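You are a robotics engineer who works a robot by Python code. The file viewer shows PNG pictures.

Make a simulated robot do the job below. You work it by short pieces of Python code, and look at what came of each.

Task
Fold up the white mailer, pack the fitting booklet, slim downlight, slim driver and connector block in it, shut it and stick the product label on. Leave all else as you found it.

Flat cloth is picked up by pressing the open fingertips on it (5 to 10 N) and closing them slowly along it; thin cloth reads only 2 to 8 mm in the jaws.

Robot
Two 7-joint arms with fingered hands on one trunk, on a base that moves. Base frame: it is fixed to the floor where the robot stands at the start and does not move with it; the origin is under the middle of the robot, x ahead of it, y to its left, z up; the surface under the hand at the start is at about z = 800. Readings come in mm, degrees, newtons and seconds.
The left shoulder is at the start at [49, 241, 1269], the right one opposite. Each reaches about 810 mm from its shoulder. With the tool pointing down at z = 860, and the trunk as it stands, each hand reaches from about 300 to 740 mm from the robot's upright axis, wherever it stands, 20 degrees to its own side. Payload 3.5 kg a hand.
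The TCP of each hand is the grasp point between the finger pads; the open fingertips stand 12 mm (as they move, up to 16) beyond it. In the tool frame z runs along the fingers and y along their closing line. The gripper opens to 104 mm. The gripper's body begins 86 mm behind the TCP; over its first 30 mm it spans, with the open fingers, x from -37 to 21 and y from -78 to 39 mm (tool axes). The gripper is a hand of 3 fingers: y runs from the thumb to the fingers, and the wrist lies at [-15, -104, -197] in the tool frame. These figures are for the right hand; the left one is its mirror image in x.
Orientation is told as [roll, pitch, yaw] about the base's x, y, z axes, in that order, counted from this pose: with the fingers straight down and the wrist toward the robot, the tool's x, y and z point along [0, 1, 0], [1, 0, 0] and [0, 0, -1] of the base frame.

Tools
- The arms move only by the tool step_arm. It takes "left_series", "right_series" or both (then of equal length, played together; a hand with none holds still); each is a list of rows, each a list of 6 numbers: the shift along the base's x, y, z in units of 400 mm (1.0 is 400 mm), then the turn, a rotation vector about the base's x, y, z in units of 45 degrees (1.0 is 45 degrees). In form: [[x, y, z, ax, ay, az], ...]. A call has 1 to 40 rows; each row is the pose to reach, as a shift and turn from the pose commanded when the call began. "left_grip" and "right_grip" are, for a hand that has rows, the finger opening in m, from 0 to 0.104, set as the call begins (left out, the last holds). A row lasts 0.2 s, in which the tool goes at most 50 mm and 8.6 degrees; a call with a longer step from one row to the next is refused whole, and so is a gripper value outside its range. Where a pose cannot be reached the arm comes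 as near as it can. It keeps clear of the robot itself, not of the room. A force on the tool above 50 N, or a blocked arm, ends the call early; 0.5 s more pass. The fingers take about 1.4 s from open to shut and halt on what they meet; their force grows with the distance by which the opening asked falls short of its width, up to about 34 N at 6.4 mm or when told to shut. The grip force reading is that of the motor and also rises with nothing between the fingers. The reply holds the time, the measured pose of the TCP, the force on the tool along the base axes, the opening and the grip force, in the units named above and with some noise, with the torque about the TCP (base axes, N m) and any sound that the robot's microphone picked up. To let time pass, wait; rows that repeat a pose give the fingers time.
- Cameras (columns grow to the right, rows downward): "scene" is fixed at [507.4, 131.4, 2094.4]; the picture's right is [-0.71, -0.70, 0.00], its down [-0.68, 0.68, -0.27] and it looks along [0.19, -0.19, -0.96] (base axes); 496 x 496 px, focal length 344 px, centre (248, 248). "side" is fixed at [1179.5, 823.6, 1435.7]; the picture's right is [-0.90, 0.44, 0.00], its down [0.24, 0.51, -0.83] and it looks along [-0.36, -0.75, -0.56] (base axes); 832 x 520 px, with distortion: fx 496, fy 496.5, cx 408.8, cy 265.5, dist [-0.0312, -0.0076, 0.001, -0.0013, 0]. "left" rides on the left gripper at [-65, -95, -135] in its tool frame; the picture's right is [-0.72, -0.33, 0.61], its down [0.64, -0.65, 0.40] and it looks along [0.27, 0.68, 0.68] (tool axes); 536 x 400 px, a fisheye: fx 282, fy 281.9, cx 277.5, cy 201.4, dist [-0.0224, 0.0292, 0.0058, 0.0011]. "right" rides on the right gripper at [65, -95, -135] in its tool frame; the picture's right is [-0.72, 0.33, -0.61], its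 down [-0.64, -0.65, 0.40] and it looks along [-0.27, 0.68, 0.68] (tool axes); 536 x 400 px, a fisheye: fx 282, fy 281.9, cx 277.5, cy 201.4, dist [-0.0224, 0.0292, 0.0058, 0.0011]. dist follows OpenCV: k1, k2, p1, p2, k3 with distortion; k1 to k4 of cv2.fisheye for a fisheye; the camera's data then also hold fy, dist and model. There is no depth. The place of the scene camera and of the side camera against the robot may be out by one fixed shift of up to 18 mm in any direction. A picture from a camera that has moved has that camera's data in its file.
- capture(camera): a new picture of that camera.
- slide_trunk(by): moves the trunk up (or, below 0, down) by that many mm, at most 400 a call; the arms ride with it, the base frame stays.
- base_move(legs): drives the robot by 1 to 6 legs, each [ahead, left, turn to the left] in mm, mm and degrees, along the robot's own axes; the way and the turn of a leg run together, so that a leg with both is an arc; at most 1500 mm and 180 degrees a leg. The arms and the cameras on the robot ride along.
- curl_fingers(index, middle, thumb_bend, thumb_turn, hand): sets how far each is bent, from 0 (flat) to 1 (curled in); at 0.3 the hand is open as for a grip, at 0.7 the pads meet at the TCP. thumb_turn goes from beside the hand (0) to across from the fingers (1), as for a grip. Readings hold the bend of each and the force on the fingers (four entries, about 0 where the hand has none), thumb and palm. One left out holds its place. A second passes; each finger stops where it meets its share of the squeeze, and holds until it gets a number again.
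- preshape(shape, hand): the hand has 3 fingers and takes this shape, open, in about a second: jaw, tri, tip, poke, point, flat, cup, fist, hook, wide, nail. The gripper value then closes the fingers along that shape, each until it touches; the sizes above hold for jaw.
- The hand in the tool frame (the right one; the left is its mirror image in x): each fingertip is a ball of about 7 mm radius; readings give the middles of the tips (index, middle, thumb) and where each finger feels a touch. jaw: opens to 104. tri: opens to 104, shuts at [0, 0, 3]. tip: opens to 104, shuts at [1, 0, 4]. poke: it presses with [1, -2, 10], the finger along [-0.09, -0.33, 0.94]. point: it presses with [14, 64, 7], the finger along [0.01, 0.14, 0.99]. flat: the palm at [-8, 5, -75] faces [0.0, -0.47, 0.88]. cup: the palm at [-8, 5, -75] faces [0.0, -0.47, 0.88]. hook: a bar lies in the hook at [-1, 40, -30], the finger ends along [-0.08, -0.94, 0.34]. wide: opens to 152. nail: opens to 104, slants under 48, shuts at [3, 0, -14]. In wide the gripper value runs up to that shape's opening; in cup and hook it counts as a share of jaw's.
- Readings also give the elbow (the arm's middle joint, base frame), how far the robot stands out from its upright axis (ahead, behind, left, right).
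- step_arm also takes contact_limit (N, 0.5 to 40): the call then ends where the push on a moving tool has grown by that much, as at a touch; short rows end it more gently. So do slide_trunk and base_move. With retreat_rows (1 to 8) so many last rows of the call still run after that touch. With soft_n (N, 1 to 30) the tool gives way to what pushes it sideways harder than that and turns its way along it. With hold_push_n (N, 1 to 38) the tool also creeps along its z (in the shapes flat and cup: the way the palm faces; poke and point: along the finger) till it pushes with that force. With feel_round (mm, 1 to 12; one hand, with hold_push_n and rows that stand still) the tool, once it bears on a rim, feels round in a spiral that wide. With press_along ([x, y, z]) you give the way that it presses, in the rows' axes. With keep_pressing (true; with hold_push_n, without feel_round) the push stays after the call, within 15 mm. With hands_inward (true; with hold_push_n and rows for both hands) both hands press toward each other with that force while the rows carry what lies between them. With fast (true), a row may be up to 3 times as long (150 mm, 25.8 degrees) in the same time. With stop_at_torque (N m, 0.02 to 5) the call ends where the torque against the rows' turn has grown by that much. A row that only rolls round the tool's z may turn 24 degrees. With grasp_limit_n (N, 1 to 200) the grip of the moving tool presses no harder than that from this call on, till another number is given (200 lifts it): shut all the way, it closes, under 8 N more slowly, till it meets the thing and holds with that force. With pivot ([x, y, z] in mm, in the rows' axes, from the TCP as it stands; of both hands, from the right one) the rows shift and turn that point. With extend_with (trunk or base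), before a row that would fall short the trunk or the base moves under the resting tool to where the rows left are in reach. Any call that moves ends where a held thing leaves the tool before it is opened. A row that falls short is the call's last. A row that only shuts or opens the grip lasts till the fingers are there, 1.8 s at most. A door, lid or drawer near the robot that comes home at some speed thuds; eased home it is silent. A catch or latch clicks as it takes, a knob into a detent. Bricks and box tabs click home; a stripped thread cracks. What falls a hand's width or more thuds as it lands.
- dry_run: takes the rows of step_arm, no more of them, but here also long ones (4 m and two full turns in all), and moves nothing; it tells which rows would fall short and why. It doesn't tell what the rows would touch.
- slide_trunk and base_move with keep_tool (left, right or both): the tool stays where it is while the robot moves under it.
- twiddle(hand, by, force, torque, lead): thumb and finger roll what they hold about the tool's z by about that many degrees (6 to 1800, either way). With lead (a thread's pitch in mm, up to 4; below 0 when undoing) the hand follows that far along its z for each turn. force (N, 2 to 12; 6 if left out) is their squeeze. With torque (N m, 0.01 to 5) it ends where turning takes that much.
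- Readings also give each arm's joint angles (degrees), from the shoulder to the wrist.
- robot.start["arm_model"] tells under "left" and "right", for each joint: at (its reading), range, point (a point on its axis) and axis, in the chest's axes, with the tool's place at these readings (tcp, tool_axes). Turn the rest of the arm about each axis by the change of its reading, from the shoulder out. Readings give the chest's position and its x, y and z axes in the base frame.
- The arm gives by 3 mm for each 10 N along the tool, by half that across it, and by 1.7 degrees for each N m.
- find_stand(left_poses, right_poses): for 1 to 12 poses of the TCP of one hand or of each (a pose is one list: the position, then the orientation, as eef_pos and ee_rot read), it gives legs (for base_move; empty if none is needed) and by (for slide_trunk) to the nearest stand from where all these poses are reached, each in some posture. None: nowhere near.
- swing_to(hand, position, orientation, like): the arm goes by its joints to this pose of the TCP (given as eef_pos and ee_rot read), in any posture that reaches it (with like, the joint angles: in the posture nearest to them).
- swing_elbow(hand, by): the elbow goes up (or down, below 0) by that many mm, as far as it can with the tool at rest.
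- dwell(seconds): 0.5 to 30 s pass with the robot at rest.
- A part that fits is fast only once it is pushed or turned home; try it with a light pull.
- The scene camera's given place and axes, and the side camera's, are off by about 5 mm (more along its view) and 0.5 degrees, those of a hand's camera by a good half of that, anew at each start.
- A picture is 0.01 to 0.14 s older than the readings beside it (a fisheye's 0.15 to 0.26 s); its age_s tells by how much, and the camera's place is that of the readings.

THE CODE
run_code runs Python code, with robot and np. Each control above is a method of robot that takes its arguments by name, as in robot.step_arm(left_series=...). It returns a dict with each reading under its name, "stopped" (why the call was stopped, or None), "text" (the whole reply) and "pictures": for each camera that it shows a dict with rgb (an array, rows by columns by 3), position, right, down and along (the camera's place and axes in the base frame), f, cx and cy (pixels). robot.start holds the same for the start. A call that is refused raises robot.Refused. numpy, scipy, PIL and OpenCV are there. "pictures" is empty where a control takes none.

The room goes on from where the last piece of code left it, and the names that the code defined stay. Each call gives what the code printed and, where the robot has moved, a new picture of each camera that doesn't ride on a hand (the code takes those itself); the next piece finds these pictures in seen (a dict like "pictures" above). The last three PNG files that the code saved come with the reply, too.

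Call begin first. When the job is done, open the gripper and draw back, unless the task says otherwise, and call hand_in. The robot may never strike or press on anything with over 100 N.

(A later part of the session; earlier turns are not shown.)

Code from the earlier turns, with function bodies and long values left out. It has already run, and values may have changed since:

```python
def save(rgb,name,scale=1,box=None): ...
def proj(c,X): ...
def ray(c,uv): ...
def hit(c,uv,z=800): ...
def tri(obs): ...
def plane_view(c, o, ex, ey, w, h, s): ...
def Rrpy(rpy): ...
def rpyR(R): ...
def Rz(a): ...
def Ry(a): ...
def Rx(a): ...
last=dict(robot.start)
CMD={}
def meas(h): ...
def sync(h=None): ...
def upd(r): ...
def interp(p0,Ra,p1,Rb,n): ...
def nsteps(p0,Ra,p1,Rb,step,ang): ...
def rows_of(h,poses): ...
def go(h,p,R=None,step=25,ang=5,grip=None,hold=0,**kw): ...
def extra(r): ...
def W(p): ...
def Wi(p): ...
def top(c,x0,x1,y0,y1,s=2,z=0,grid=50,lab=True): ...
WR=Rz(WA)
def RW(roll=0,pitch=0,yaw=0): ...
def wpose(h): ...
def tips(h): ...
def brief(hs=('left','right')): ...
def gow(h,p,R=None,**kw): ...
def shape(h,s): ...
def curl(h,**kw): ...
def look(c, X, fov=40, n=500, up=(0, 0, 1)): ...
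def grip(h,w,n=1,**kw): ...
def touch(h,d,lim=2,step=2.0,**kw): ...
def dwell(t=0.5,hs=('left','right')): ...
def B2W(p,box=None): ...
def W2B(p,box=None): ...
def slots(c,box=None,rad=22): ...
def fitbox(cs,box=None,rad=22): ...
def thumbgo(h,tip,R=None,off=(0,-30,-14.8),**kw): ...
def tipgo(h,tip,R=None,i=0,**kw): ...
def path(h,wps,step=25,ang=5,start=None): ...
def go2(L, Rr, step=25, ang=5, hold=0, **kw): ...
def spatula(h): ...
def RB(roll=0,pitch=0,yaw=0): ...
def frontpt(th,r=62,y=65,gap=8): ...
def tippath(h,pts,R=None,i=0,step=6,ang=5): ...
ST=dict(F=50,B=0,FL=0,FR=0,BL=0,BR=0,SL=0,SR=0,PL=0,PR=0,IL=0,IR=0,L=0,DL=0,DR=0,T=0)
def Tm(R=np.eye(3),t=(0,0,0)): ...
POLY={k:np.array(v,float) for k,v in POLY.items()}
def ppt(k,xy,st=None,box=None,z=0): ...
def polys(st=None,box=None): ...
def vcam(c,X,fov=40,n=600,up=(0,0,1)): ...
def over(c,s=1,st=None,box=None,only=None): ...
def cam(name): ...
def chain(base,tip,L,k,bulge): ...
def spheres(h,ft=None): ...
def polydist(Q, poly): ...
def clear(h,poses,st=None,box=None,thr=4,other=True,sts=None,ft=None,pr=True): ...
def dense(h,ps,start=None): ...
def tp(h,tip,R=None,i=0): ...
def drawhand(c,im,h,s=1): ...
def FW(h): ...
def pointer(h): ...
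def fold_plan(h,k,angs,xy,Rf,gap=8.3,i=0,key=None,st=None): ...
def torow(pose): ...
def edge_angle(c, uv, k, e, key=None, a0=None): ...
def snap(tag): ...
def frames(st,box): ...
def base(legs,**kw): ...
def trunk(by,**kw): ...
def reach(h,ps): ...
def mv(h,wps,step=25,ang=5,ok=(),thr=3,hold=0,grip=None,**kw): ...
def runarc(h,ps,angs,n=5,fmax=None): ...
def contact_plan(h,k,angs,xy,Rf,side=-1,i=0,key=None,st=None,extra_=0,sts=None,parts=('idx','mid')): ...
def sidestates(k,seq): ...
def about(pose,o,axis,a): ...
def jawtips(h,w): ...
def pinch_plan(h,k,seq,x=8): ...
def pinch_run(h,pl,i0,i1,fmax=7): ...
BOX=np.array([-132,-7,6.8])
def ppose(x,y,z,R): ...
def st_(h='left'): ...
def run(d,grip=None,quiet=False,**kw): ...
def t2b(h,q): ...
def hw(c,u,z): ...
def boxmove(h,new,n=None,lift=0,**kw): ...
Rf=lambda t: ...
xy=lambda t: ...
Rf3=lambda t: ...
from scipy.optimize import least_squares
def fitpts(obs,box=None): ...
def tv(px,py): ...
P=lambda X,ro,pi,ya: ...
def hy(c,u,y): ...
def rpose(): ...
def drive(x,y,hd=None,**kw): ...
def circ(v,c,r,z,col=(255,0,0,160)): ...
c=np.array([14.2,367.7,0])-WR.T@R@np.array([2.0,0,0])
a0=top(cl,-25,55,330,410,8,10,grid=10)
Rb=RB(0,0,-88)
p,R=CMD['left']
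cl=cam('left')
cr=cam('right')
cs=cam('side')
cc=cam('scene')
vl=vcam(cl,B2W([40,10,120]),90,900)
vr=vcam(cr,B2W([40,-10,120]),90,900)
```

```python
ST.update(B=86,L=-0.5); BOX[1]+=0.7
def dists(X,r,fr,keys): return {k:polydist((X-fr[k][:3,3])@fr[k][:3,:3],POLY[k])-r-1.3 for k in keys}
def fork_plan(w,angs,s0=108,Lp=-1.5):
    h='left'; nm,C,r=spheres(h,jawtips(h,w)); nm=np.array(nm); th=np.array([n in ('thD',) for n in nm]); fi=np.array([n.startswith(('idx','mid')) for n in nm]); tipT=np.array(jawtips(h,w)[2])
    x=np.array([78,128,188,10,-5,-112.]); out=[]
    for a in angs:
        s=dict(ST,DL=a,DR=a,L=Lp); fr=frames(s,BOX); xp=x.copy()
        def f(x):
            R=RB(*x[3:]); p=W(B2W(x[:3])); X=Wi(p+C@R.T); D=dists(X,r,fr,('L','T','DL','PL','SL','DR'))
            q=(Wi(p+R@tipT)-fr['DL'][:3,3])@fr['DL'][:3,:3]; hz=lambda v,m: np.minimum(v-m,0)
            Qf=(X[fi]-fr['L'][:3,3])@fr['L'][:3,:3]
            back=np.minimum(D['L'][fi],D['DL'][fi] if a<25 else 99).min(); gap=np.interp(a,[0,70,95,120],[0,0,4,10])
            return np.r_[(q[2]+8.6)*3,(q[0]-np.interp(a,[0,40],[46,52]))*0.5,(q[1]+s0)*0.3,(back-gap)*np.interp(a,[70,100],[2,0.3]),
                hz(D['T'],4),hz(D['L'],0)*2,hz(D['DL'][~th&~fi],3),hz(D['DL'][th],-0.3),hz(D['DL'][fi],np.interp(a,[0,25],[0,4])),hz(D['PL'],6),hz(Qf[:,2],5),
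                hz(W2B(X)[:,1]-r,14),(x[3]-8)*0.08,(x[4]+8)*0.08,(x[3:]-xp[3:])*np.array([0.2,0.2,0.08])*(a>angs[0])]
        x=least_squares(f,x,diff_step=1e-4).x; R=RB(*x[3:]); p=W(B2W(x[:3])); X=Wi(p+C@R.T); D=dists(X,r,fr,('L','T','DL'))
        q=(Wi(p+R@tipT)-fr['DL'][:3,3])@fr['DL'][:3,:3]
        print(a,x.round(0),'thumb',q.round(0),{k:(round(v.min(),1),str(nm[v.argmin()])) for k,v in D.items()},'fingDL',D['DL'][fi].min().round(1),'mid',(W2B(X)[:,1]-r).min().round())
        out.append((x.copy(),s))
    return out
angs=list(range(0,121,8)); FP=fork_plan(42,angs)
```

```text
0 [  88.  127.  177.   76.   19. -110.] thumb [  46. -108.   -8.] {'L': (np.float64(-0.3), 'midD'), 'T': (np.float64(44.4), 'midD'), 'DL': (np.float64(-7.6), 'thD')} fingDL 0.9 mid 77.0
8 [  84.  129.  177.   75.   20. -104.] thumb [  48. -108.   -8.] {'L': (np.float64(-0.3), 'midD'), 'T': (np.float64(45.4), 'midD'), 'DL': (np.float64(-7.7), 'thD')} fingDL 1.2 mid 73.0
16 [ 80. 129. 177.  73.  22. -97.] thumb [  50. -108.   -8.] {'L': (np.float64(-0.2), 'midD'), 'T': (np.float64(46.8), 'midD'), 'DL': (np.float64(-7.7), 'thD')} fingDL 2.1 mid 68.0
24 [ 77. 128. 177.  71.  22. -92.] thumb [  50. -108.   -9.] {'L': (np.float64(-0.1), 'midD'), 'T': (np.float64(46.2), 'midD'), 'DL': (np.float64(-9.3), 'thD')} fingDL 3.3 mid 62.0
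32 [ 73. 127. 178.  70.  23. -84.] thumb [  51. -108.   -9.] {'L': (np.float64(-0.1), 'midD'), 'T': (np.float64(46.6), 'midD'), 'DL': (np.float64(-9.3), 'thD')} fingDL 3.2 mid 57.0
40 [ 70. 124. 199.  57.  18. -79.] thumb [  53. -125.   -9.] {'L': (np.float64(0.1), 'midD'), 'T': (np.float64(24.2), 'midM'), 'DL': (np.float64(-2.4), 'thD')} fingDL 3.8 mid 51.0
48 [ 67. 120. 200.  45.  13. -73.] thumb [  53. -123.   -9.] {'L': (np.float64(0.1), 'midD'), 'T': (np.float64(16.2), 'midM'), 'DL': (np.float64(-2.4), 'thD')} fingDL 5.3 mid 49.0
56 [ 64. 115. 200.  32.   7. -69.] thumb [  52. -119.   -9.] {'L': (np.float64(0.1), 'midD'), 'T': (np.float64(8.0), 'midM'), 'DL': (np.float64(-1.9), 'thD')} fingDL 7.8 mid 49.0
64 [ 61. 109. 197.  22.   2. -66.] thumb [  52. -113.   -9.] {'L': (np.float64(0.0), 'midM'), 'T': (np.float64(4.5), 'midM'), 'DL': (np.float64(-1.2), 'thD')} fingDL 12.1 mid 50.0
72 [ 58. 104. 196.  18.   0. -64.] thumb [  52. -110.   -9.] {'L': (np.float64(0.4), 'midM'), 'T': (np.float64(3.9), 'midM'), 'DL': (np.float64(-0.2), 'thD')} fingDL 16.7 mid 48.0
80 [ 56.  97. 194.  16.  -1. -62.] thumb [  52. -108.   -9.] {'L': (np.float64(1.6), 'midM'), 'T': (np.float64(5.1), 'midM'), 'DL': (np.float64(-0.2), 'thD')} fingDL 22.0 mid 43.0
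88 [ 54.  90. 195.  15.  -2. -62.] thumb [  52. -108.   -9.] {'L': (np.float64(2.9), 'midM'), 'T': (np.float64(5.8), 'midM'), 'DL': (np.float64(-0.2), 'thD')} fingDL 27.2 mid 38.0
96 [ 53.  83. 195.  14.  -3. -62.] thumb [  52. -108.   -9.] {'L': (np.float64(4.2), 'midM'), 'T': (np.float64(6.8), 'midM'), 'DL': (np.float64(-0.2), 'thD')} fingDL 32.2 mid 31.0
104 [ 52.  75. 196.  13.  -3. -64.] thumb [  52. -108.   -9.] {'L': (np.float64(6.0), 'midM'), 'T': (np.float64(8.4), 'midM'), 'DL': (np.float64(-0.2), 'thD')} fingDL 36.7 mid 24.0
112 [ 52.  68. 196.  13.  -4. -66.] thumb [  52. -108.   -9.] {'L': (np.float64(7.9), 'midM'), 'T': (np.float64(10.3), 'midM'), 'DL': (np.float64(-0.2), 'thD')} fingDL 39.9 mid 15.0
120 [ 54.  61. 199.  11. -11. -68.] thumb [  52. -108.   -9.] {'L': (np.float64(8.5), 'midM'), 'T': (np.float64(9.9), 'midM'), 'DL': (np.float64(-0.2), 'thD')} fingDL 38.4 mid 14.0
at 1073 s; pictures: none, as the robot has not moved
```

```python
def fork_plan(w,angs,x0,s0=112,Lp=-1.5,pr=True):
    h='left'; nm,C,r=spheres(h,jawtips(h,w)); nm=np.array(nm); th=np.array([n in ('thD',) for n in nm]); fi=np.array([n.startswith(('idx','mid')) for n in nm]); tipT=np.array(jawtips(h,w)[2])
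    thall=np.array([n in ('thD','thP') for n in nm]); x=np.array(x0,float); out=[]
    for a in angs:
        s=dict(ST,DL=a,DR=a,L=Lp); fr=frames(s,BOX); xp=x.copy()
        def f(x):
            R=RB(*x[3:]); p=W(B2W(x[:3])); X=Wi(p+C@R.T); D=dists(X,r,fr,('L','T','DL','PL','SL'))
            q=(Wi(p+R@tipT)-fr['DL'][:3,3])@fr['DL'][:3,:3]; hz=lambda v,m: np.minimum(v-m,0)
            Qf=(X[fi]-fr['L'][:3,3])@fr['L'][:3,:3]; Qt=(X[th]-fr['DL'][:3,3])@fr['DL'][:3,:3]
            back=D['L'][fi].min(); gap=np.interp(a,[0,70,95,120],[0,0,4,10])
            return np.r_[(q[2]+8.8)*3,(q[0]-np.interp(a,[0,40],[44,52]))*0.5,(q[1]+s0)*0.3,(back-gap)*np.interp(a,[70,100],[2,0.3]),
                hz(D['T'],4),hz(D['L'],0)*2,hz(D['DL'][~th&~fi],3),hz(-Qt[:,2]-r[th]-1.3,-0.3)*3,hz(D['DL'][fi],np.interp(a,[0,25],[0,4]))*2,hz(D['PL'],6),hz(Qf[:,2],5),
                hz(W2B(X)[:,1]-r,14),(x[3]-5)*0.15,(x[4]+12)*0.1,(x[3:]-xp[3:])*np.array([0.2,0.2,0.08])*(a>angs[0])]
        S_=least_squares(f,x,diff_step=1e-4); x=S_.x; R=RB(*x[3:]); p=W(B2W(x[:3])); X=Wi(p+C@R.T); D=dists(X,r,fr,('L','T','DL'))
        q=(Wi(p+R@tipT)-fr['DL'][:3,3])@fr['DL'][:3,:3]
        if pr: print(a,x.round(0),'c%.0f'%S_.cost,'thumb',q.round(0),{k:(float(round(v.min(),1)),str(nm[v.argmin()])) for k,v in D.items()},'fingDL',D['DL'][fi].min().round(1),'mid',(W2B(X)[:,1]-r).min().round())
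        out.append((x.copy(),s))
    return out
for x0 in ([84,125,195,0,-25,-115],[84,125,195,5,-10,-115],[84,125,195,0,0,-125],[84,125,200,0,-40,-115]): fork_plan(42,[0],x0)
FP=fork_plan(42,angs,[84,125,195,0,-25,-115])
```

```text
0 [  88.  125.  199.    7.  -11. -117.] c0 thumb [  44. -113.   -9.] {'L': (0.0, 'midD'), 'T': (3.9, 'midP'), 'DL': (0.0, 'thD')} fingDL 5.6 mid 74.0
0 [  88.  125.  199.    7.  -11. -117.] c0 thumb [  44. -113.   -9.] {'L': (0.0, 'midD'), 'T': (3.9, 'midP'), 'DL': (0.0, 'thD')} fingDL 5.6 mid 74.0
0 [  88.  125.  199.    7.  -11. -117.] c0 thumb [  44. -113.   -9.] {'L': (0.0, 'midD'), 'T': (3.9, 'midP'), 'DL': (0.0, 'thD')} fingDL 5.6 mid 74.0
0 [  88.  125.  199.    7.  -11. -117.] c0 thumb [  44. -113.   -9.] {'L': (0.0, 'midD'), 'T': (3.9, 'midP'), 'DL': (0.0, 'thD')} fingDL 5.6 mid 74.0
0 [  88.  125.  199.    7.  -11. -117.] c0 thumb [  44. -113.   -9.] {'L': (0.0, 'midD'), 'T': (3.9, 'midP'), 'DL': (0.0, 'thD')} fingDL 5.6 mid 74.0
8 [  85.  126.  198.    6.  -11. -111.] c0 thumb [  46. -112.   -9.] {'L': (0.0, 'midD'), 'T': (4.4, 'midP'), 'DL': (0.0, 'thD')} fingDL 5.0 mid 74.0
16 [  81.  126.  199.    6.  -11. -104.] c0 thumb [  47. -112.   -9.] {'L': (0.0, 'midD'), 'T': (5.1, 'midP'), 'DL': (0.0, 'thD')} fingDL 4.5 mid 74.0
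24 [ 78. 126. 200.   6. -11. -97.] c0 thumb [  49. -112.   -9.] {'L': (0.0, 'midD'), 'T': (3.9, 'midM'), 'DL': (0.0, 'thD')} fingDL 4.2 mid 73.0
32 [ 74. 125. 200.   9. -11. -89.] c1 thumb [  50. -112.   -9.] {'L': (0.2, 'midD'), 'T': (3.5, 'midM'), 'DL': (0.0, 'thD')} fingDL 4.2 mid 73.0
40 [ 70. 123. 200.  12.  -9. -82.] c2 thumb [  51. -112.   -9.] {'L': (0.3, 'midD'), 'T': (3.2, 'midM'), 'DL': (0.0, 'thD')} fingDL 4.6 mid 70.0
48 [ 67. 118. 198.  14.  -5. -77.] c3 thumb [  51. -112.   -9.] {'L': (0.4, 'midD'), 'T': (3.3, 'midM'), 'DL': (-0.1, 'thD')} fingDL 6.9 mid 63.0
56 [ 63. 114. 197.  13.  -4. -72.] c2 thumb [  52. -111.   -9.] {'L': (0.3, 'midM'), 'T': (3.0, 'midM'), 'DL': (0.0, 'thD')} fingDL 9.6 mid 60.0
64 [ 61. 109. 197.  14.  -3. -68.] c2 thumb [  52. -110.   -9.] {'L': (0.3, 'midM'), 'T': (2.8, 'midM'), 'DL': (0.0, 'thD')} fingDL 13.1 mid 56.0
72 [ 58. 104. 198.  14.  -3. -64.] c2 thumb [  52. -110.   -9.] {'L': (0.7, 'midM'), 'T': (3.0, 'midM'), 'DL': (0.0, 'thD')} fingDL 17.1 mid 52.0
80 [ 56.  98. 199.  12.  -4. -63.] c1 thumb [  52. -111.   -9.] {'L': (1.8, 'midM'), 'T': (3.7, 'midM'), 'DL': (0.0, 'thD')} fingDL 22.1 mid 47.0
88 [ 55.  91. 201.   9.  -6. -62.] c1 thumb [  52. -112.   -9.] {'L': (2.9, 'midM'), 'T': (4.0, 'midM'), 'DL': (0.0, 'thD')} fingDL 27.1 mid 43.0
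96 [ 53.  84. 202.   8.  -7. -62.] c0 thumb [  52. -112.   -9.] {'L': (4.2, 'midM'), 'T': (5.0, 'midM'), 'DL': (0.0, 'thD')} fingDL 31.9 mid 37.0
104 [ 53.  76. 202.   7.  -8. -64.] c0 thumb [  52. -112.   -9.] {'L': (6.0, 'midM'), 'T': (6.7, 'midM'), 'DL': (0.0, 'thD')} fingDL 36.2 mid 29.0
112 [ 52.  68. 203.   6.  -9. -67.] c0 thumb [  52. -112.   -9.] {'L': (7.9, 'midM'), 'T': (8.6, 'midM'), 'DL': (0.0, 'thD')} fingDL 39.2 mid 21.0
120 [ 53.  61. 203.   6. -11. -70.] c0 thumb [  52. -112.   -9.] {'L': (9.5, 'midM'), 'T': (10.2, 'midM'), 'DL': (0.0, 'thD')} fingDL 37.5 mid 14.0
at 1073 s; pictures: none, as the robot has not moved
```

```python
def bp(x,h='left'):
    s=1 if h=='left' else -1
    return (W(B2W([x[0],s*x[1],x[2]])),RB(s*x[3],x[4],s*x[5]))
def path2(xs,step=20,ang=6):
    d={}; cur={h:CMD[h] for h in ('left','right')}; d={h:[] for h in cur}
    for x in xs:
        tg={h:bp(x,h) for h in cur}; n=max(nsteps(*cur[h],*tg[h],step,ang) for h in cur)
        for h in cur: d[h]+=interp(*cur[h],*tg[h],n); cur[h]=tg[h]
    return d
base([[50,0,0]])
grip('left',50,2); grip('right',50,2); grip('left',42,3); grip('right',42,3)
x0=np.array([87,126,199,7,-11,-125.])
d=path2([[40,175,250,5,-11,-100],x0+[-2,22,55,0,0,0],x0+[0,3,22,0,0,0],x0])
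for h in d: print(h,clear(h,dense(h,d[h]),thr=6,pr=False),reach(h,d[h]+[bp(x,h) for x,s in FP]))
```

```text
base [-529.8   65.9    0. ] 4.300000000000001
left {'L': (3.4, 'midD', 49), 'T': (4.7, 'palm', 49), 'DL': (2.2, 'thD', 45)} every row is in reach
right {'L': (3.4, 'midD', 49), 'T': (4.7, 'palm', 49), 'DR': (3.1, 'thD', 45)} every row is in reach
at 1078 s; pictures: scene, side
```

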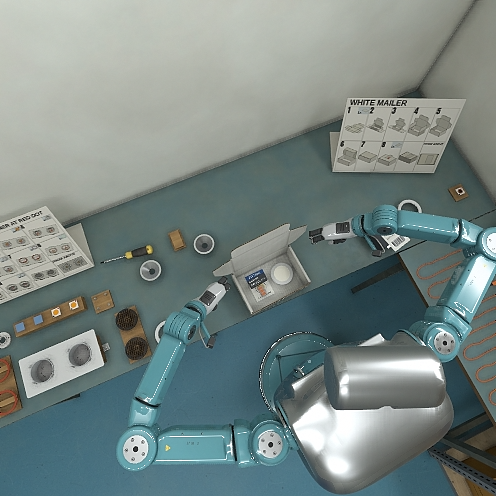

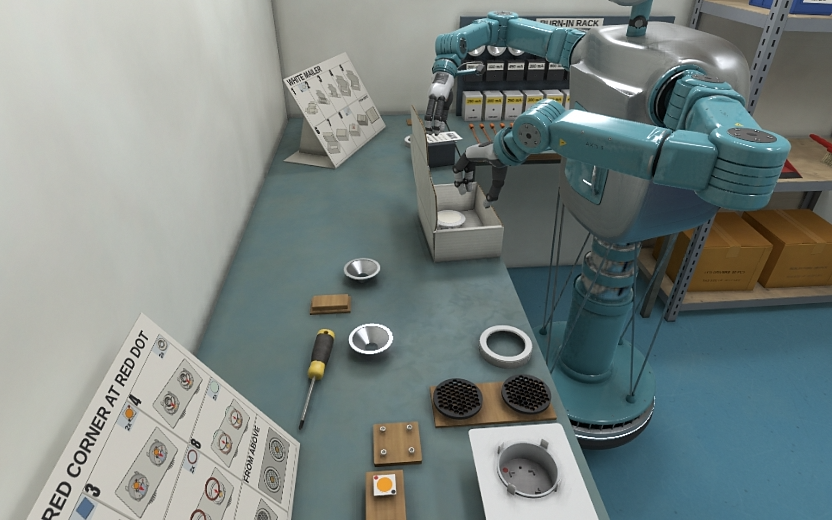

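```python
run({h:d[h][:-2] for h in d},quiet=True); run({h:interp(*CMD[h],*d[h][-1],6)+[d[h][-1]] for h in d})
cl=cam('left'); cr=cam('right'); cs=cam('side'); cc=cam('scene')
def views(st=None,X=(60,0,170)):
    cl=cam('left'); cr=cam('right'); cs=cam('side'); cc=cam('scene')
    save(np.hstack([over(vcam(cl,B2W([60,60,170]),95,800),st=st),over(vcam(cr,B2W([60,-60,170]),95,800),st=st)]),'a.png')
    save(np.hstack([over(vcam(cc,B2W([30,0,130]),22,700,(1,0,0)),st=st),over(vcam(cs,B2W([30,60,140]),24,700),st=st)]),'b.png')
views()
```

```text
left [-2.3, 231.0, 198.9] [7.0, -11.0, -120.8] F [-0.0, 0.1, -0.9] w 42.4 ff [0.1, 0.0, 0.1, 0.0, 0.0, 0.0] tips [[-20.8, 209.7, 199.8], [-7.1, 201.1, 201.7], [12.2, 254.2, 191.3]]
  right [14.7, -19.4, 199.1] [-6.7, -11.3, 129.0] F [0.5, -0.2, 0.2] w 42.5 ff [0.0, 0.0, 0.1, 0.0, 0.0, 0.0] tips [[-8.1, -0.5, 199.9], [5.8, 8.4, 201.9], [33.3, -41.1, 190.6]]
at 1083 s; pictures: scene, side, a.png, b.png
```

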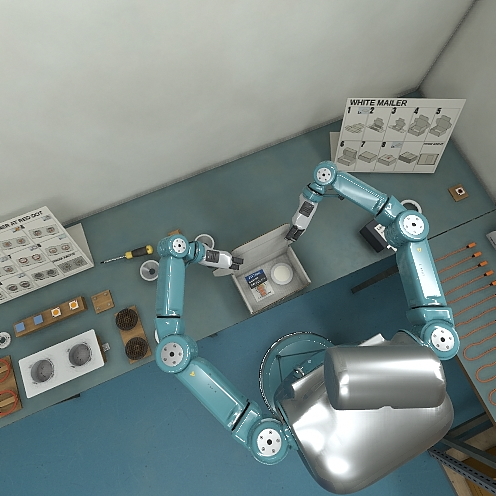

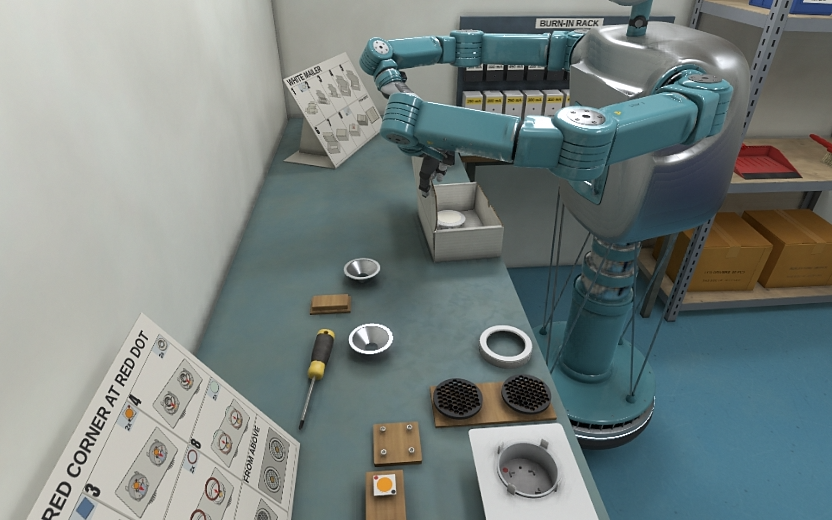

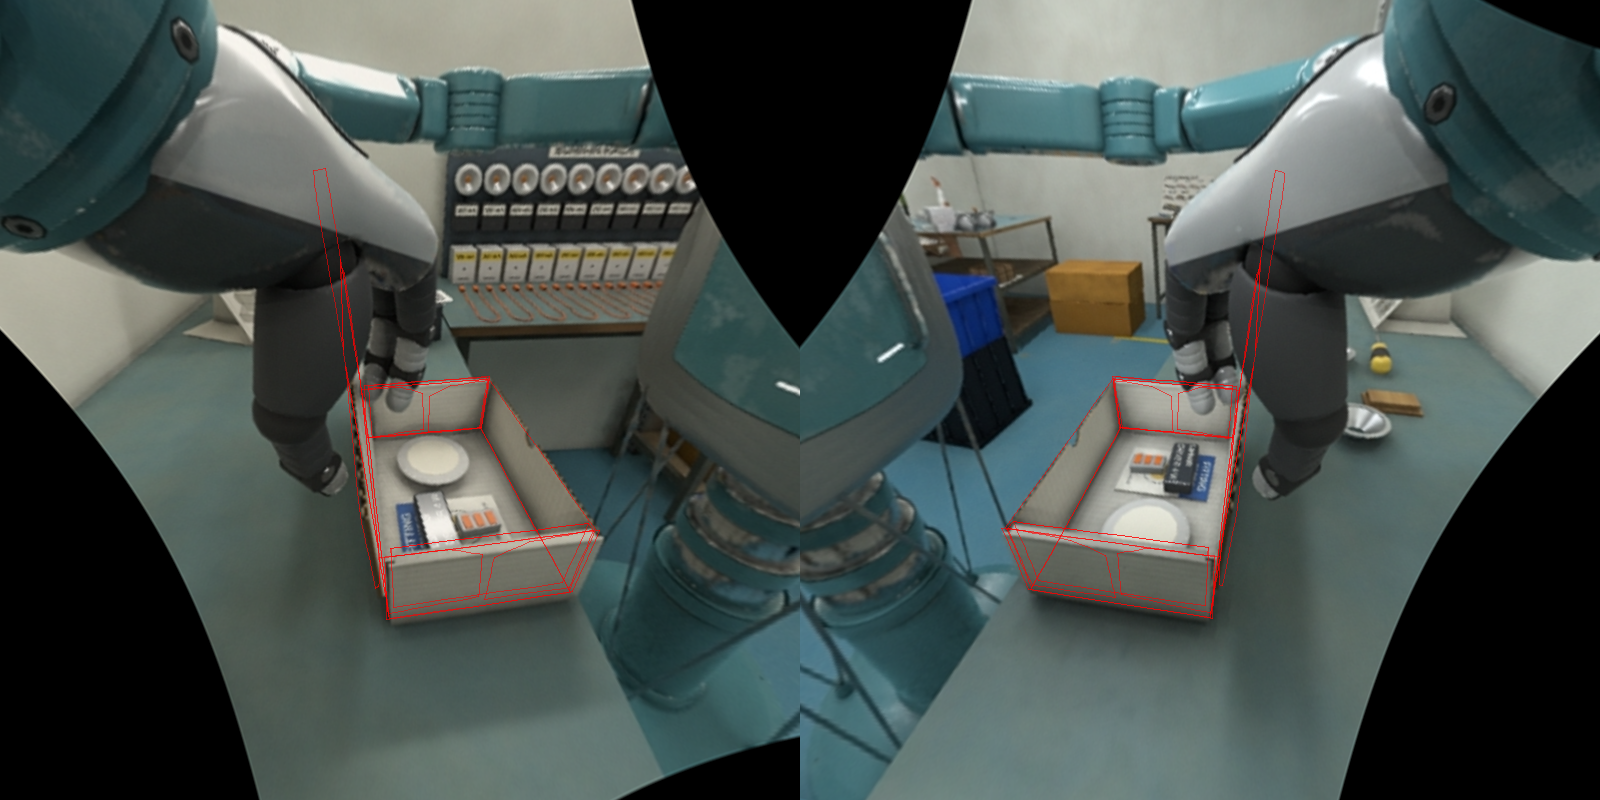

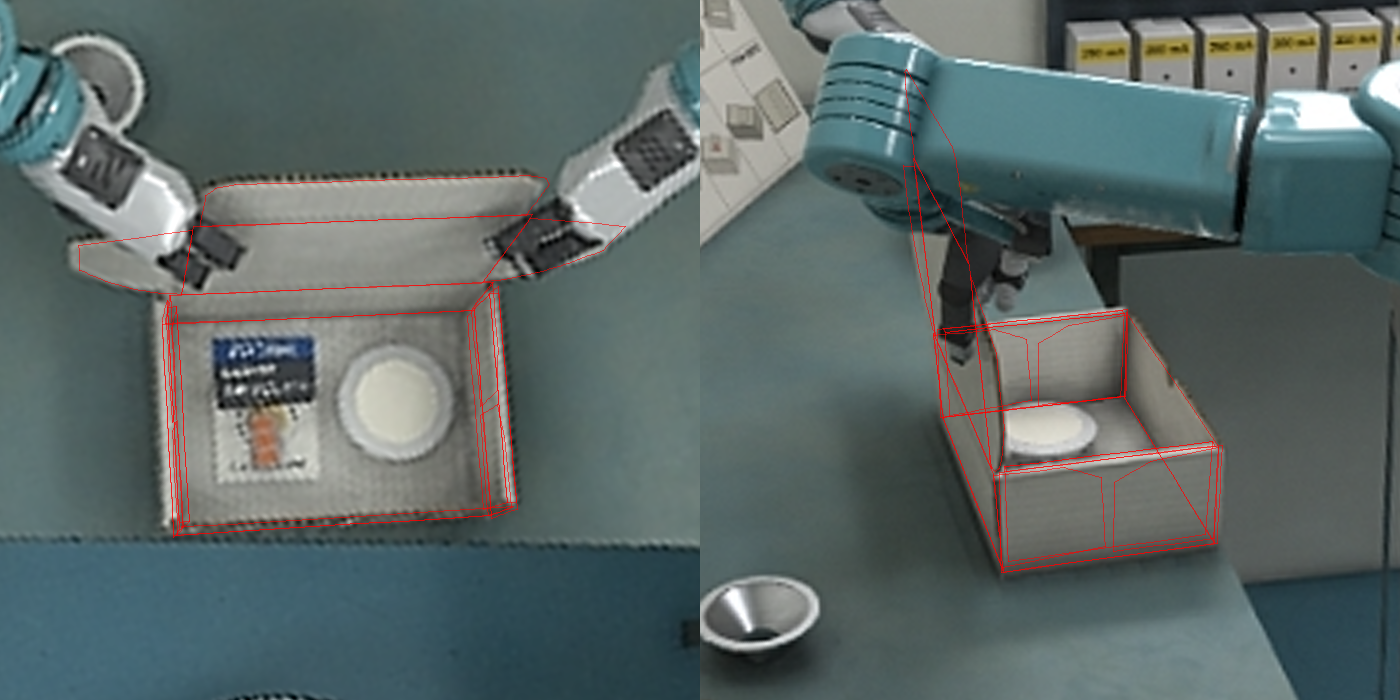

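```python
def ff(): return ' '.join('%s%s'%(h[0],[last[h+'_finger forces'][i] for i in (0,1,4)]) for h in ('left','right'))
def run2(xs,labs,fmax=6,step=5,ang=3):
    for x,l in zip(xs,labs):
        r=run(path2([x],step,ang),quiet=True); print(l,ff())
        if r['stopped'] or max(last['left_finger forces']+last['right_finger forces'])>fmax: print('ABORT'); return False
    return True
ok=run2([x for x,s in FP[:10]],angs[:10])
views(FP[9][1])
```

```text
0 l[0.0, 0.2, 0.4] r[0.0, 0.6, 0.1]
8 l[0.0, 1.5, 0.9] r[0.0, 0.7, 1.0]
16 l[0.0, 2.3, 2.0] r[0.0, 2.1, 1.9]
24 l[0.0, 3.8, 3.1] r[0.1, 2.2, 2.5]
32 l[0.0, 2.6, 2.4] r[0.0, 2.8, 2.4]
40 l[0.0, 2.9, 2.1] r[0.0, 1.1, 1.7]
48 l[0.0, 1.8, 2.2] r[0.1, 1.5, 2.0]
56 l[0.1, 1.8, 2.3] r[0.0, 0.7, 1.8]
64 l[0.0, 2.9, 2.2] r[0.0, 0.0, 1.9]
72 l[0.0, 1.7, 2.1] r[0.0, 1.1, 2.1]
at 1095 s; pictures: scene, side, a.png, b.png
```

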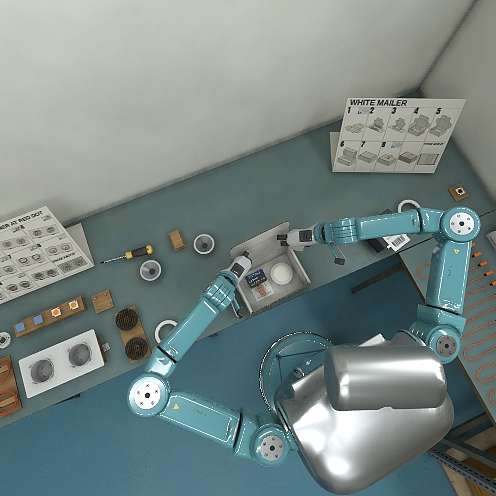

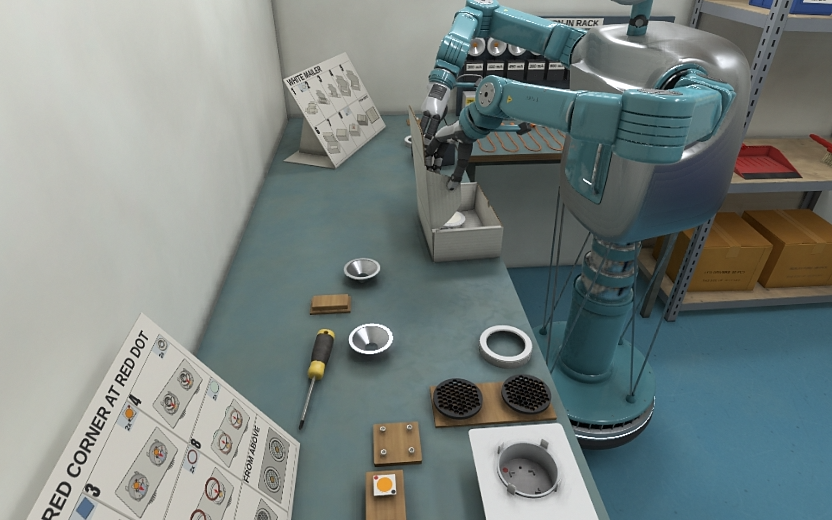

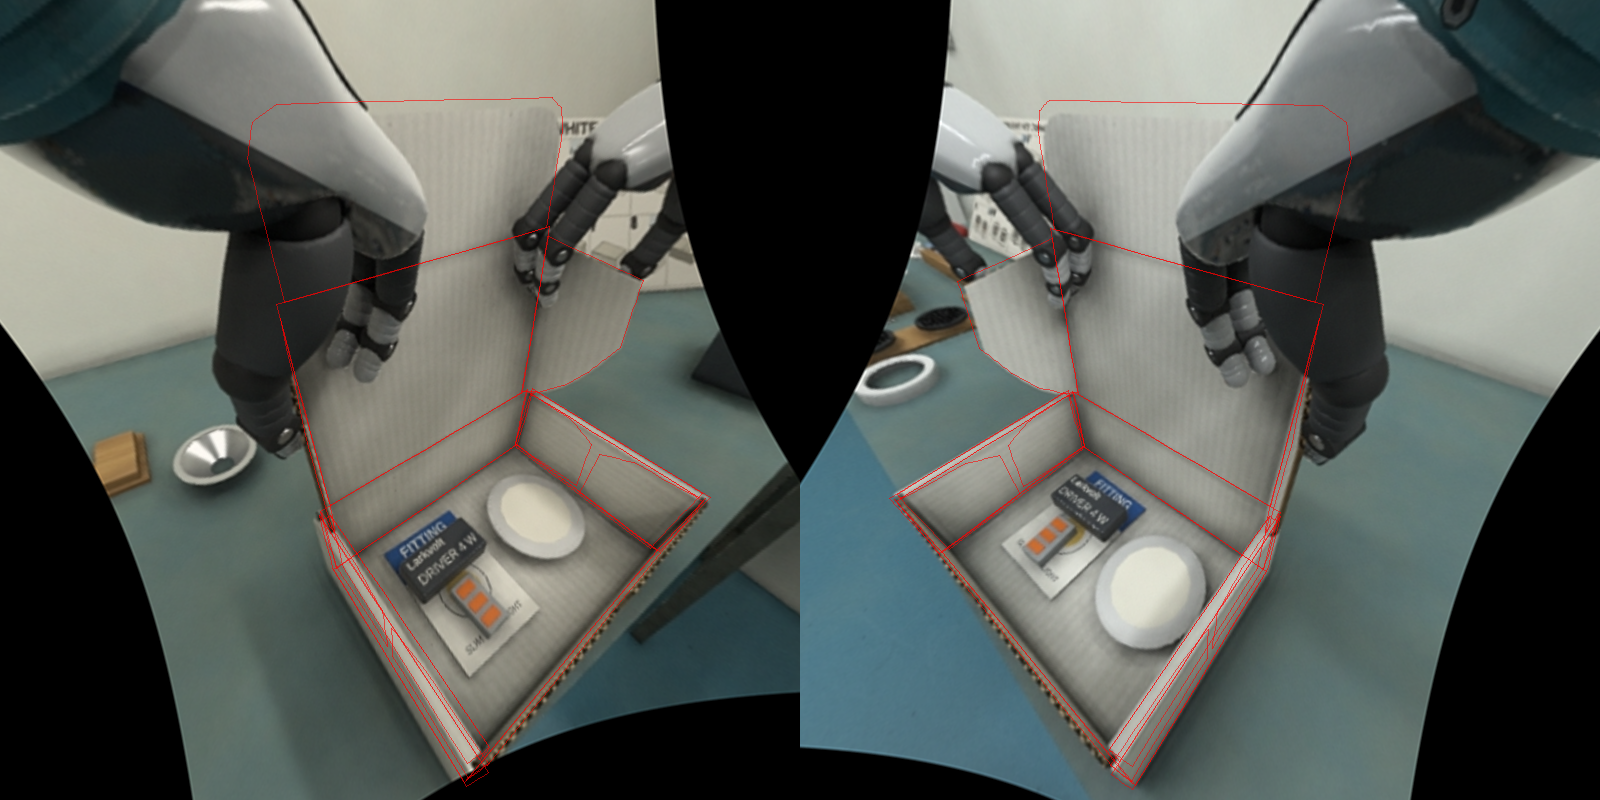

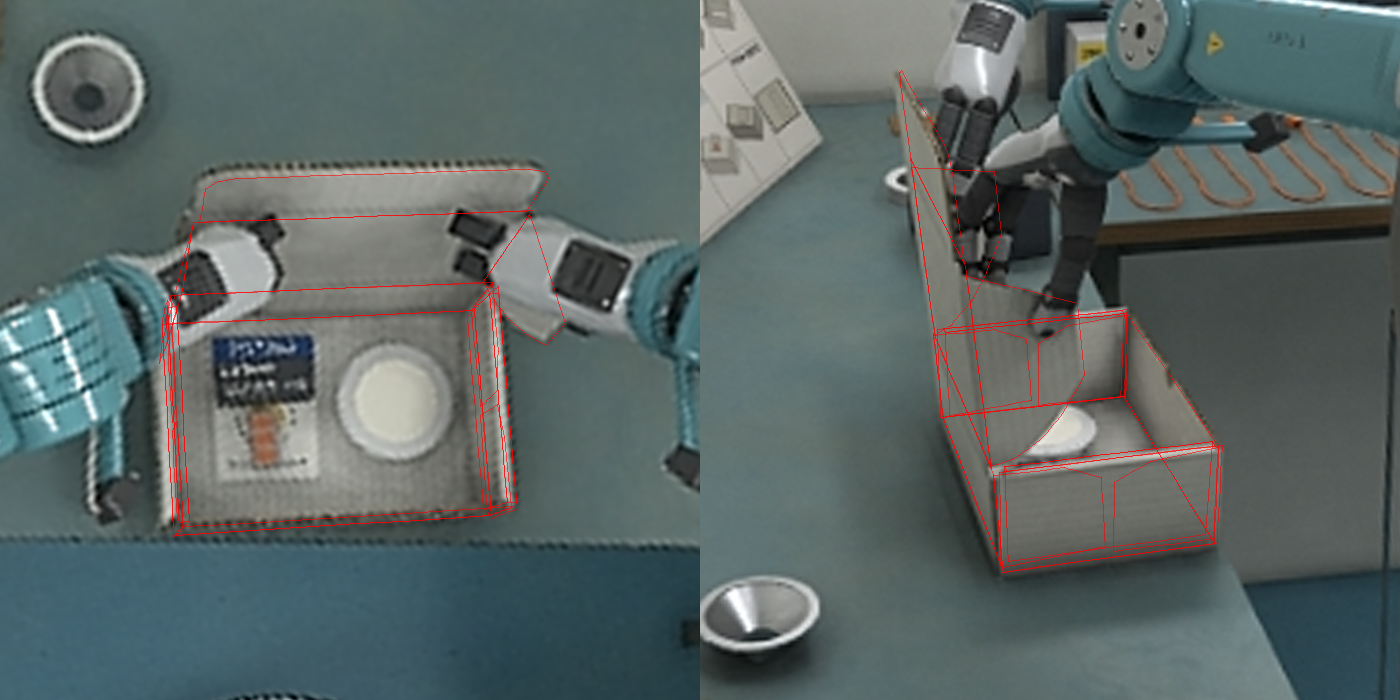

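```python
xs=[x for x,s in FP]
ok=run2(xs[10:14]+[0.3*xs[13]+0.7*xs[14]],angs[10:14]+[110],step=8,ang=4)
upd(robot.dwell(seconds=0.6))
cl=cam('left'); cr=cam('right'); s=dict(ST,DL=110,DR=110,L=-1.5)
a0=np.hstack([over(vcam(cl,B2W([60,0,150]),95,600),st=s,only=['DL','DR','L']),over(vcam(cr,B2W([60,0,150]),95,600),st=s,only=['DL','DR','L'])])
ok=run2([xs[12],xs[11],xs[10],xs[9],xs[8]+[-4,0,0,0,0,0]],[96,88,80,72,64],step=8,ang=4)
ST.update(DL=80,DR=80,L=-0.5)
views(); save(a0,'c.png')
```

```text
80 l[0.1, 1.1, 1.8] r[0.0, 0.2, 2.1]
88 l[0.1, 0.1, 2.0] r[0.0, 0.4, 1.9]
96 l[0.0, 0.0, 1.9] r[0.0, 0.0, 1.9]
104 l[0.0, 0.0, 1.8] r[0.0, 0.0, 2.0]
110 l[0.1, 0.1, 2.0] r[0.0, 0.0, 1.9]
96 l[0.0, 0.0, 0.9] r[0.1, 0.0, 1.3]
88 l[0.0, 0.0, 0.5] r[0.1, 0.1, 0.4]
80 l[0.0, 0.1, 0.2] r[0.0, 0.0, 0.2]
72 l[0.0, 0.4, 0.1] r[0.0, 0.0, 0.1]
64 l[0.1, 0.0, 0.0] r[0.1, 0.1, 0.0]
at 1103 s; pictures: scene, side, a.png, b.png, c.png
```

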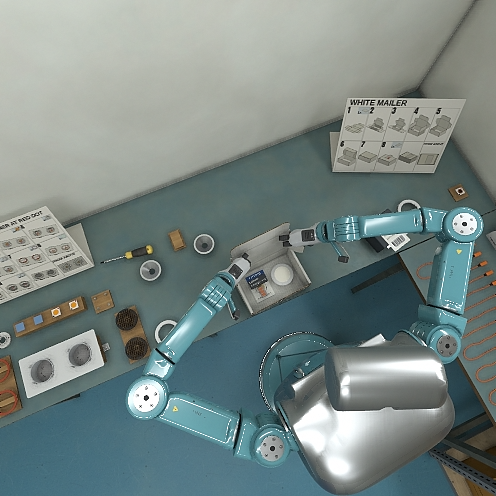

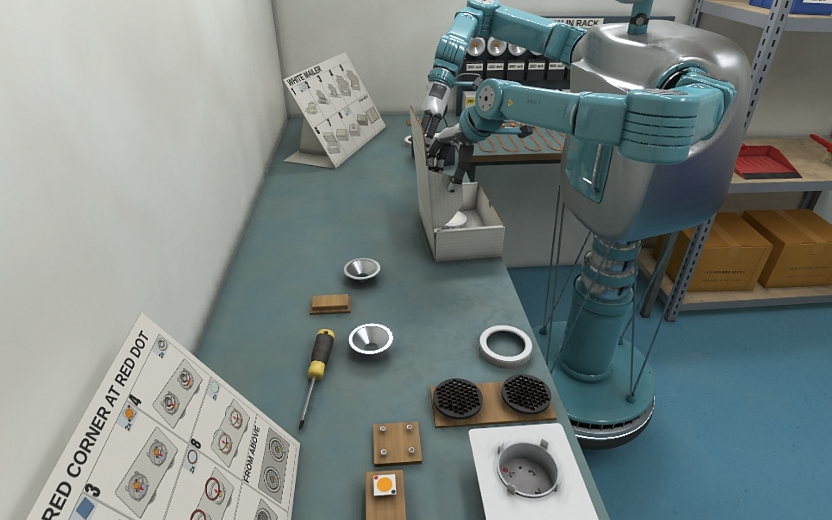

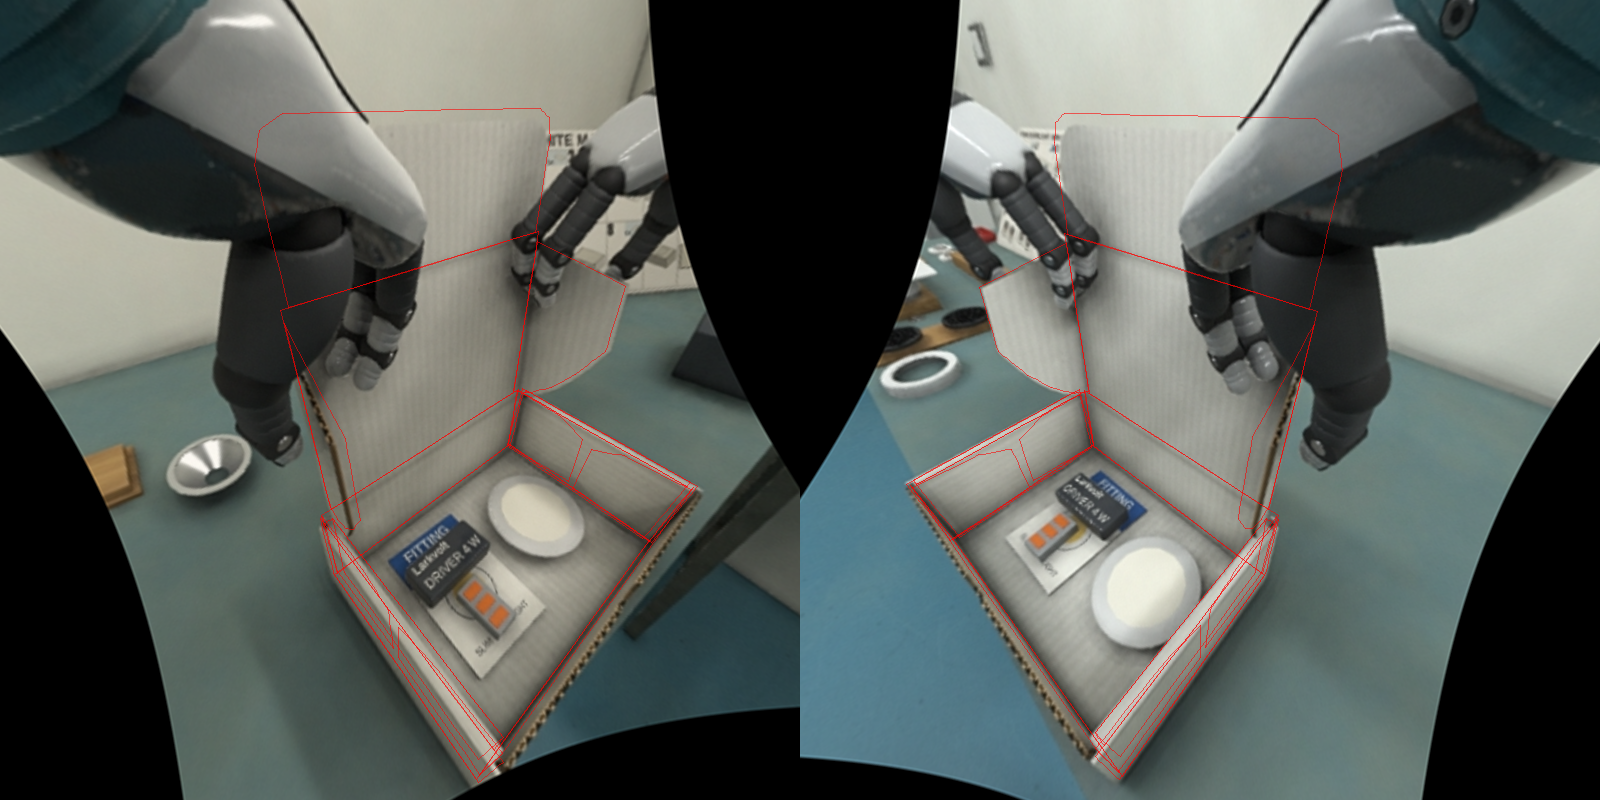

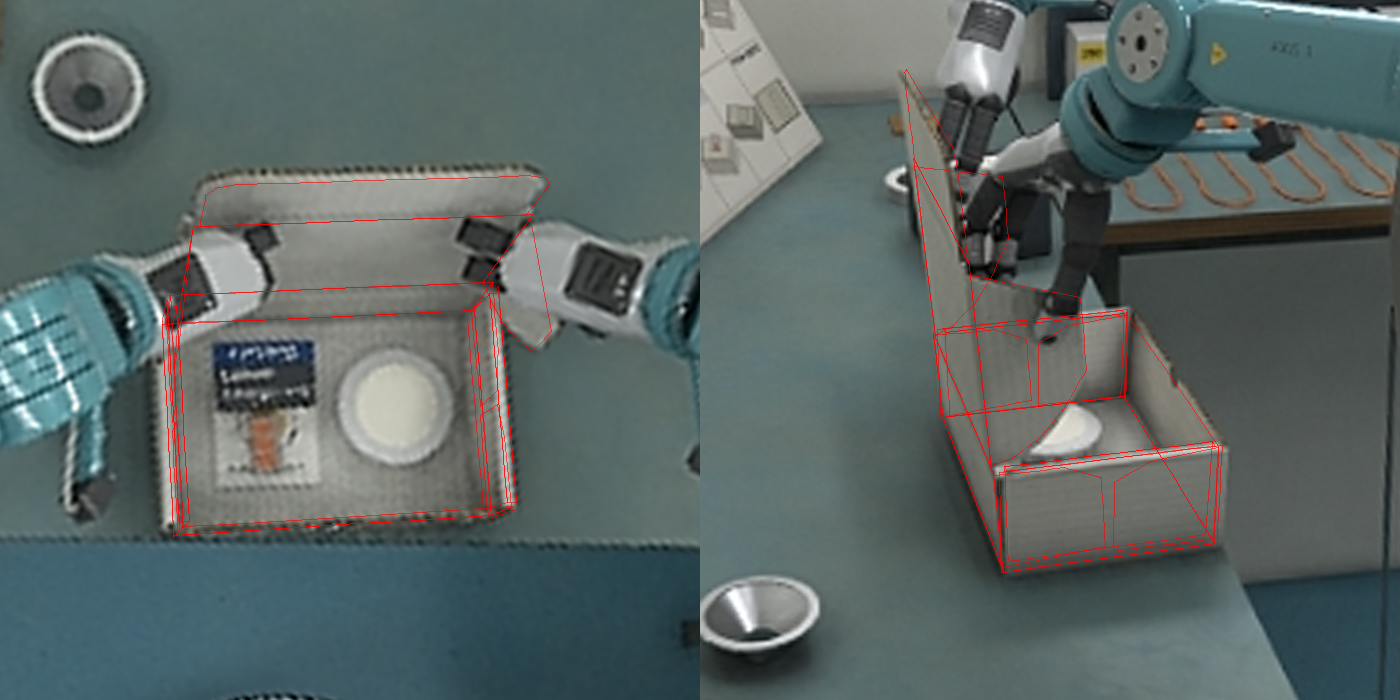

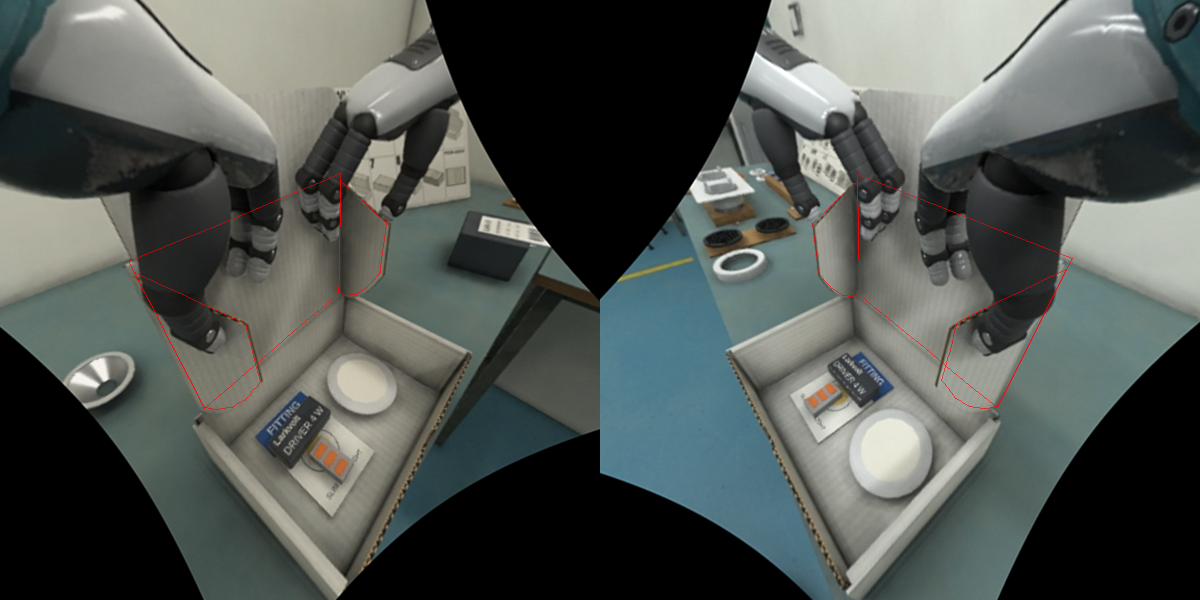

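```python
ok=run2([xs[9],xs[11],xs[13],xs[14],0.5*xs[14]+0.5*xs[15]],[72,88,104,112,116],step=10,ang=4)
upd(robot.dwell(seconds=0.6))
ok=run2([xs[12],xs[10],xs[9]+[-4,0,0,0,0,0]],[96,80,72],step=10,ang=4)
ST.update(DL=82,DR=82,L=-1.5); BOX[0]-=2.5
cl=cam('left'); cr=cam('right')
save(np.hstack([over(vcam(cl,B2W([60,60,150]),80,800),only=['DL','DR','L']),over(vcam(cr,B2W([60,-60,150]),80,800),only=['DL','DR','L'])]),'a.png')
x1=xs[9]+[-8,2,0,0,0,0]
d=path2([x1,x1+[-8,4,45,0,0,0],[-20,170,260,0,-10,-64]],12,5)
for h in d: print(h,clear(h,dense(h,d[h]),thr=4,pr=False),reach(h,d[h]))
```

```text
72 l[0.1, 0.1, 0.0] r[0.0, 0.1, 0.0]
88 l[0.0, 0.0, 0.8] r[0.0, 0.3, 0.7]
104 l[0.0, 0.0, 1.4] r[0.0, 0.0, 1.5]
112 l[0.1, 0.1, 1.6] r[0.1, 0.0, 1.8]
116 l[0.1, 0.0, 1.9] r[0.0, 0.0, 1.7]
96 l[0.0, 0.0, 0.5] r[0.0, 0.0, 0.5]
80 l[0.1, 0.1, 0.0] r[0.1, 0.5, 0.0]
72 l[0.0, 0.0, 0.1] r[0.0, 0.1, 0.0]
left {} every row is in reach
right {} every row is in reach
at 1111 s; pictures: scene, side, a.png
```

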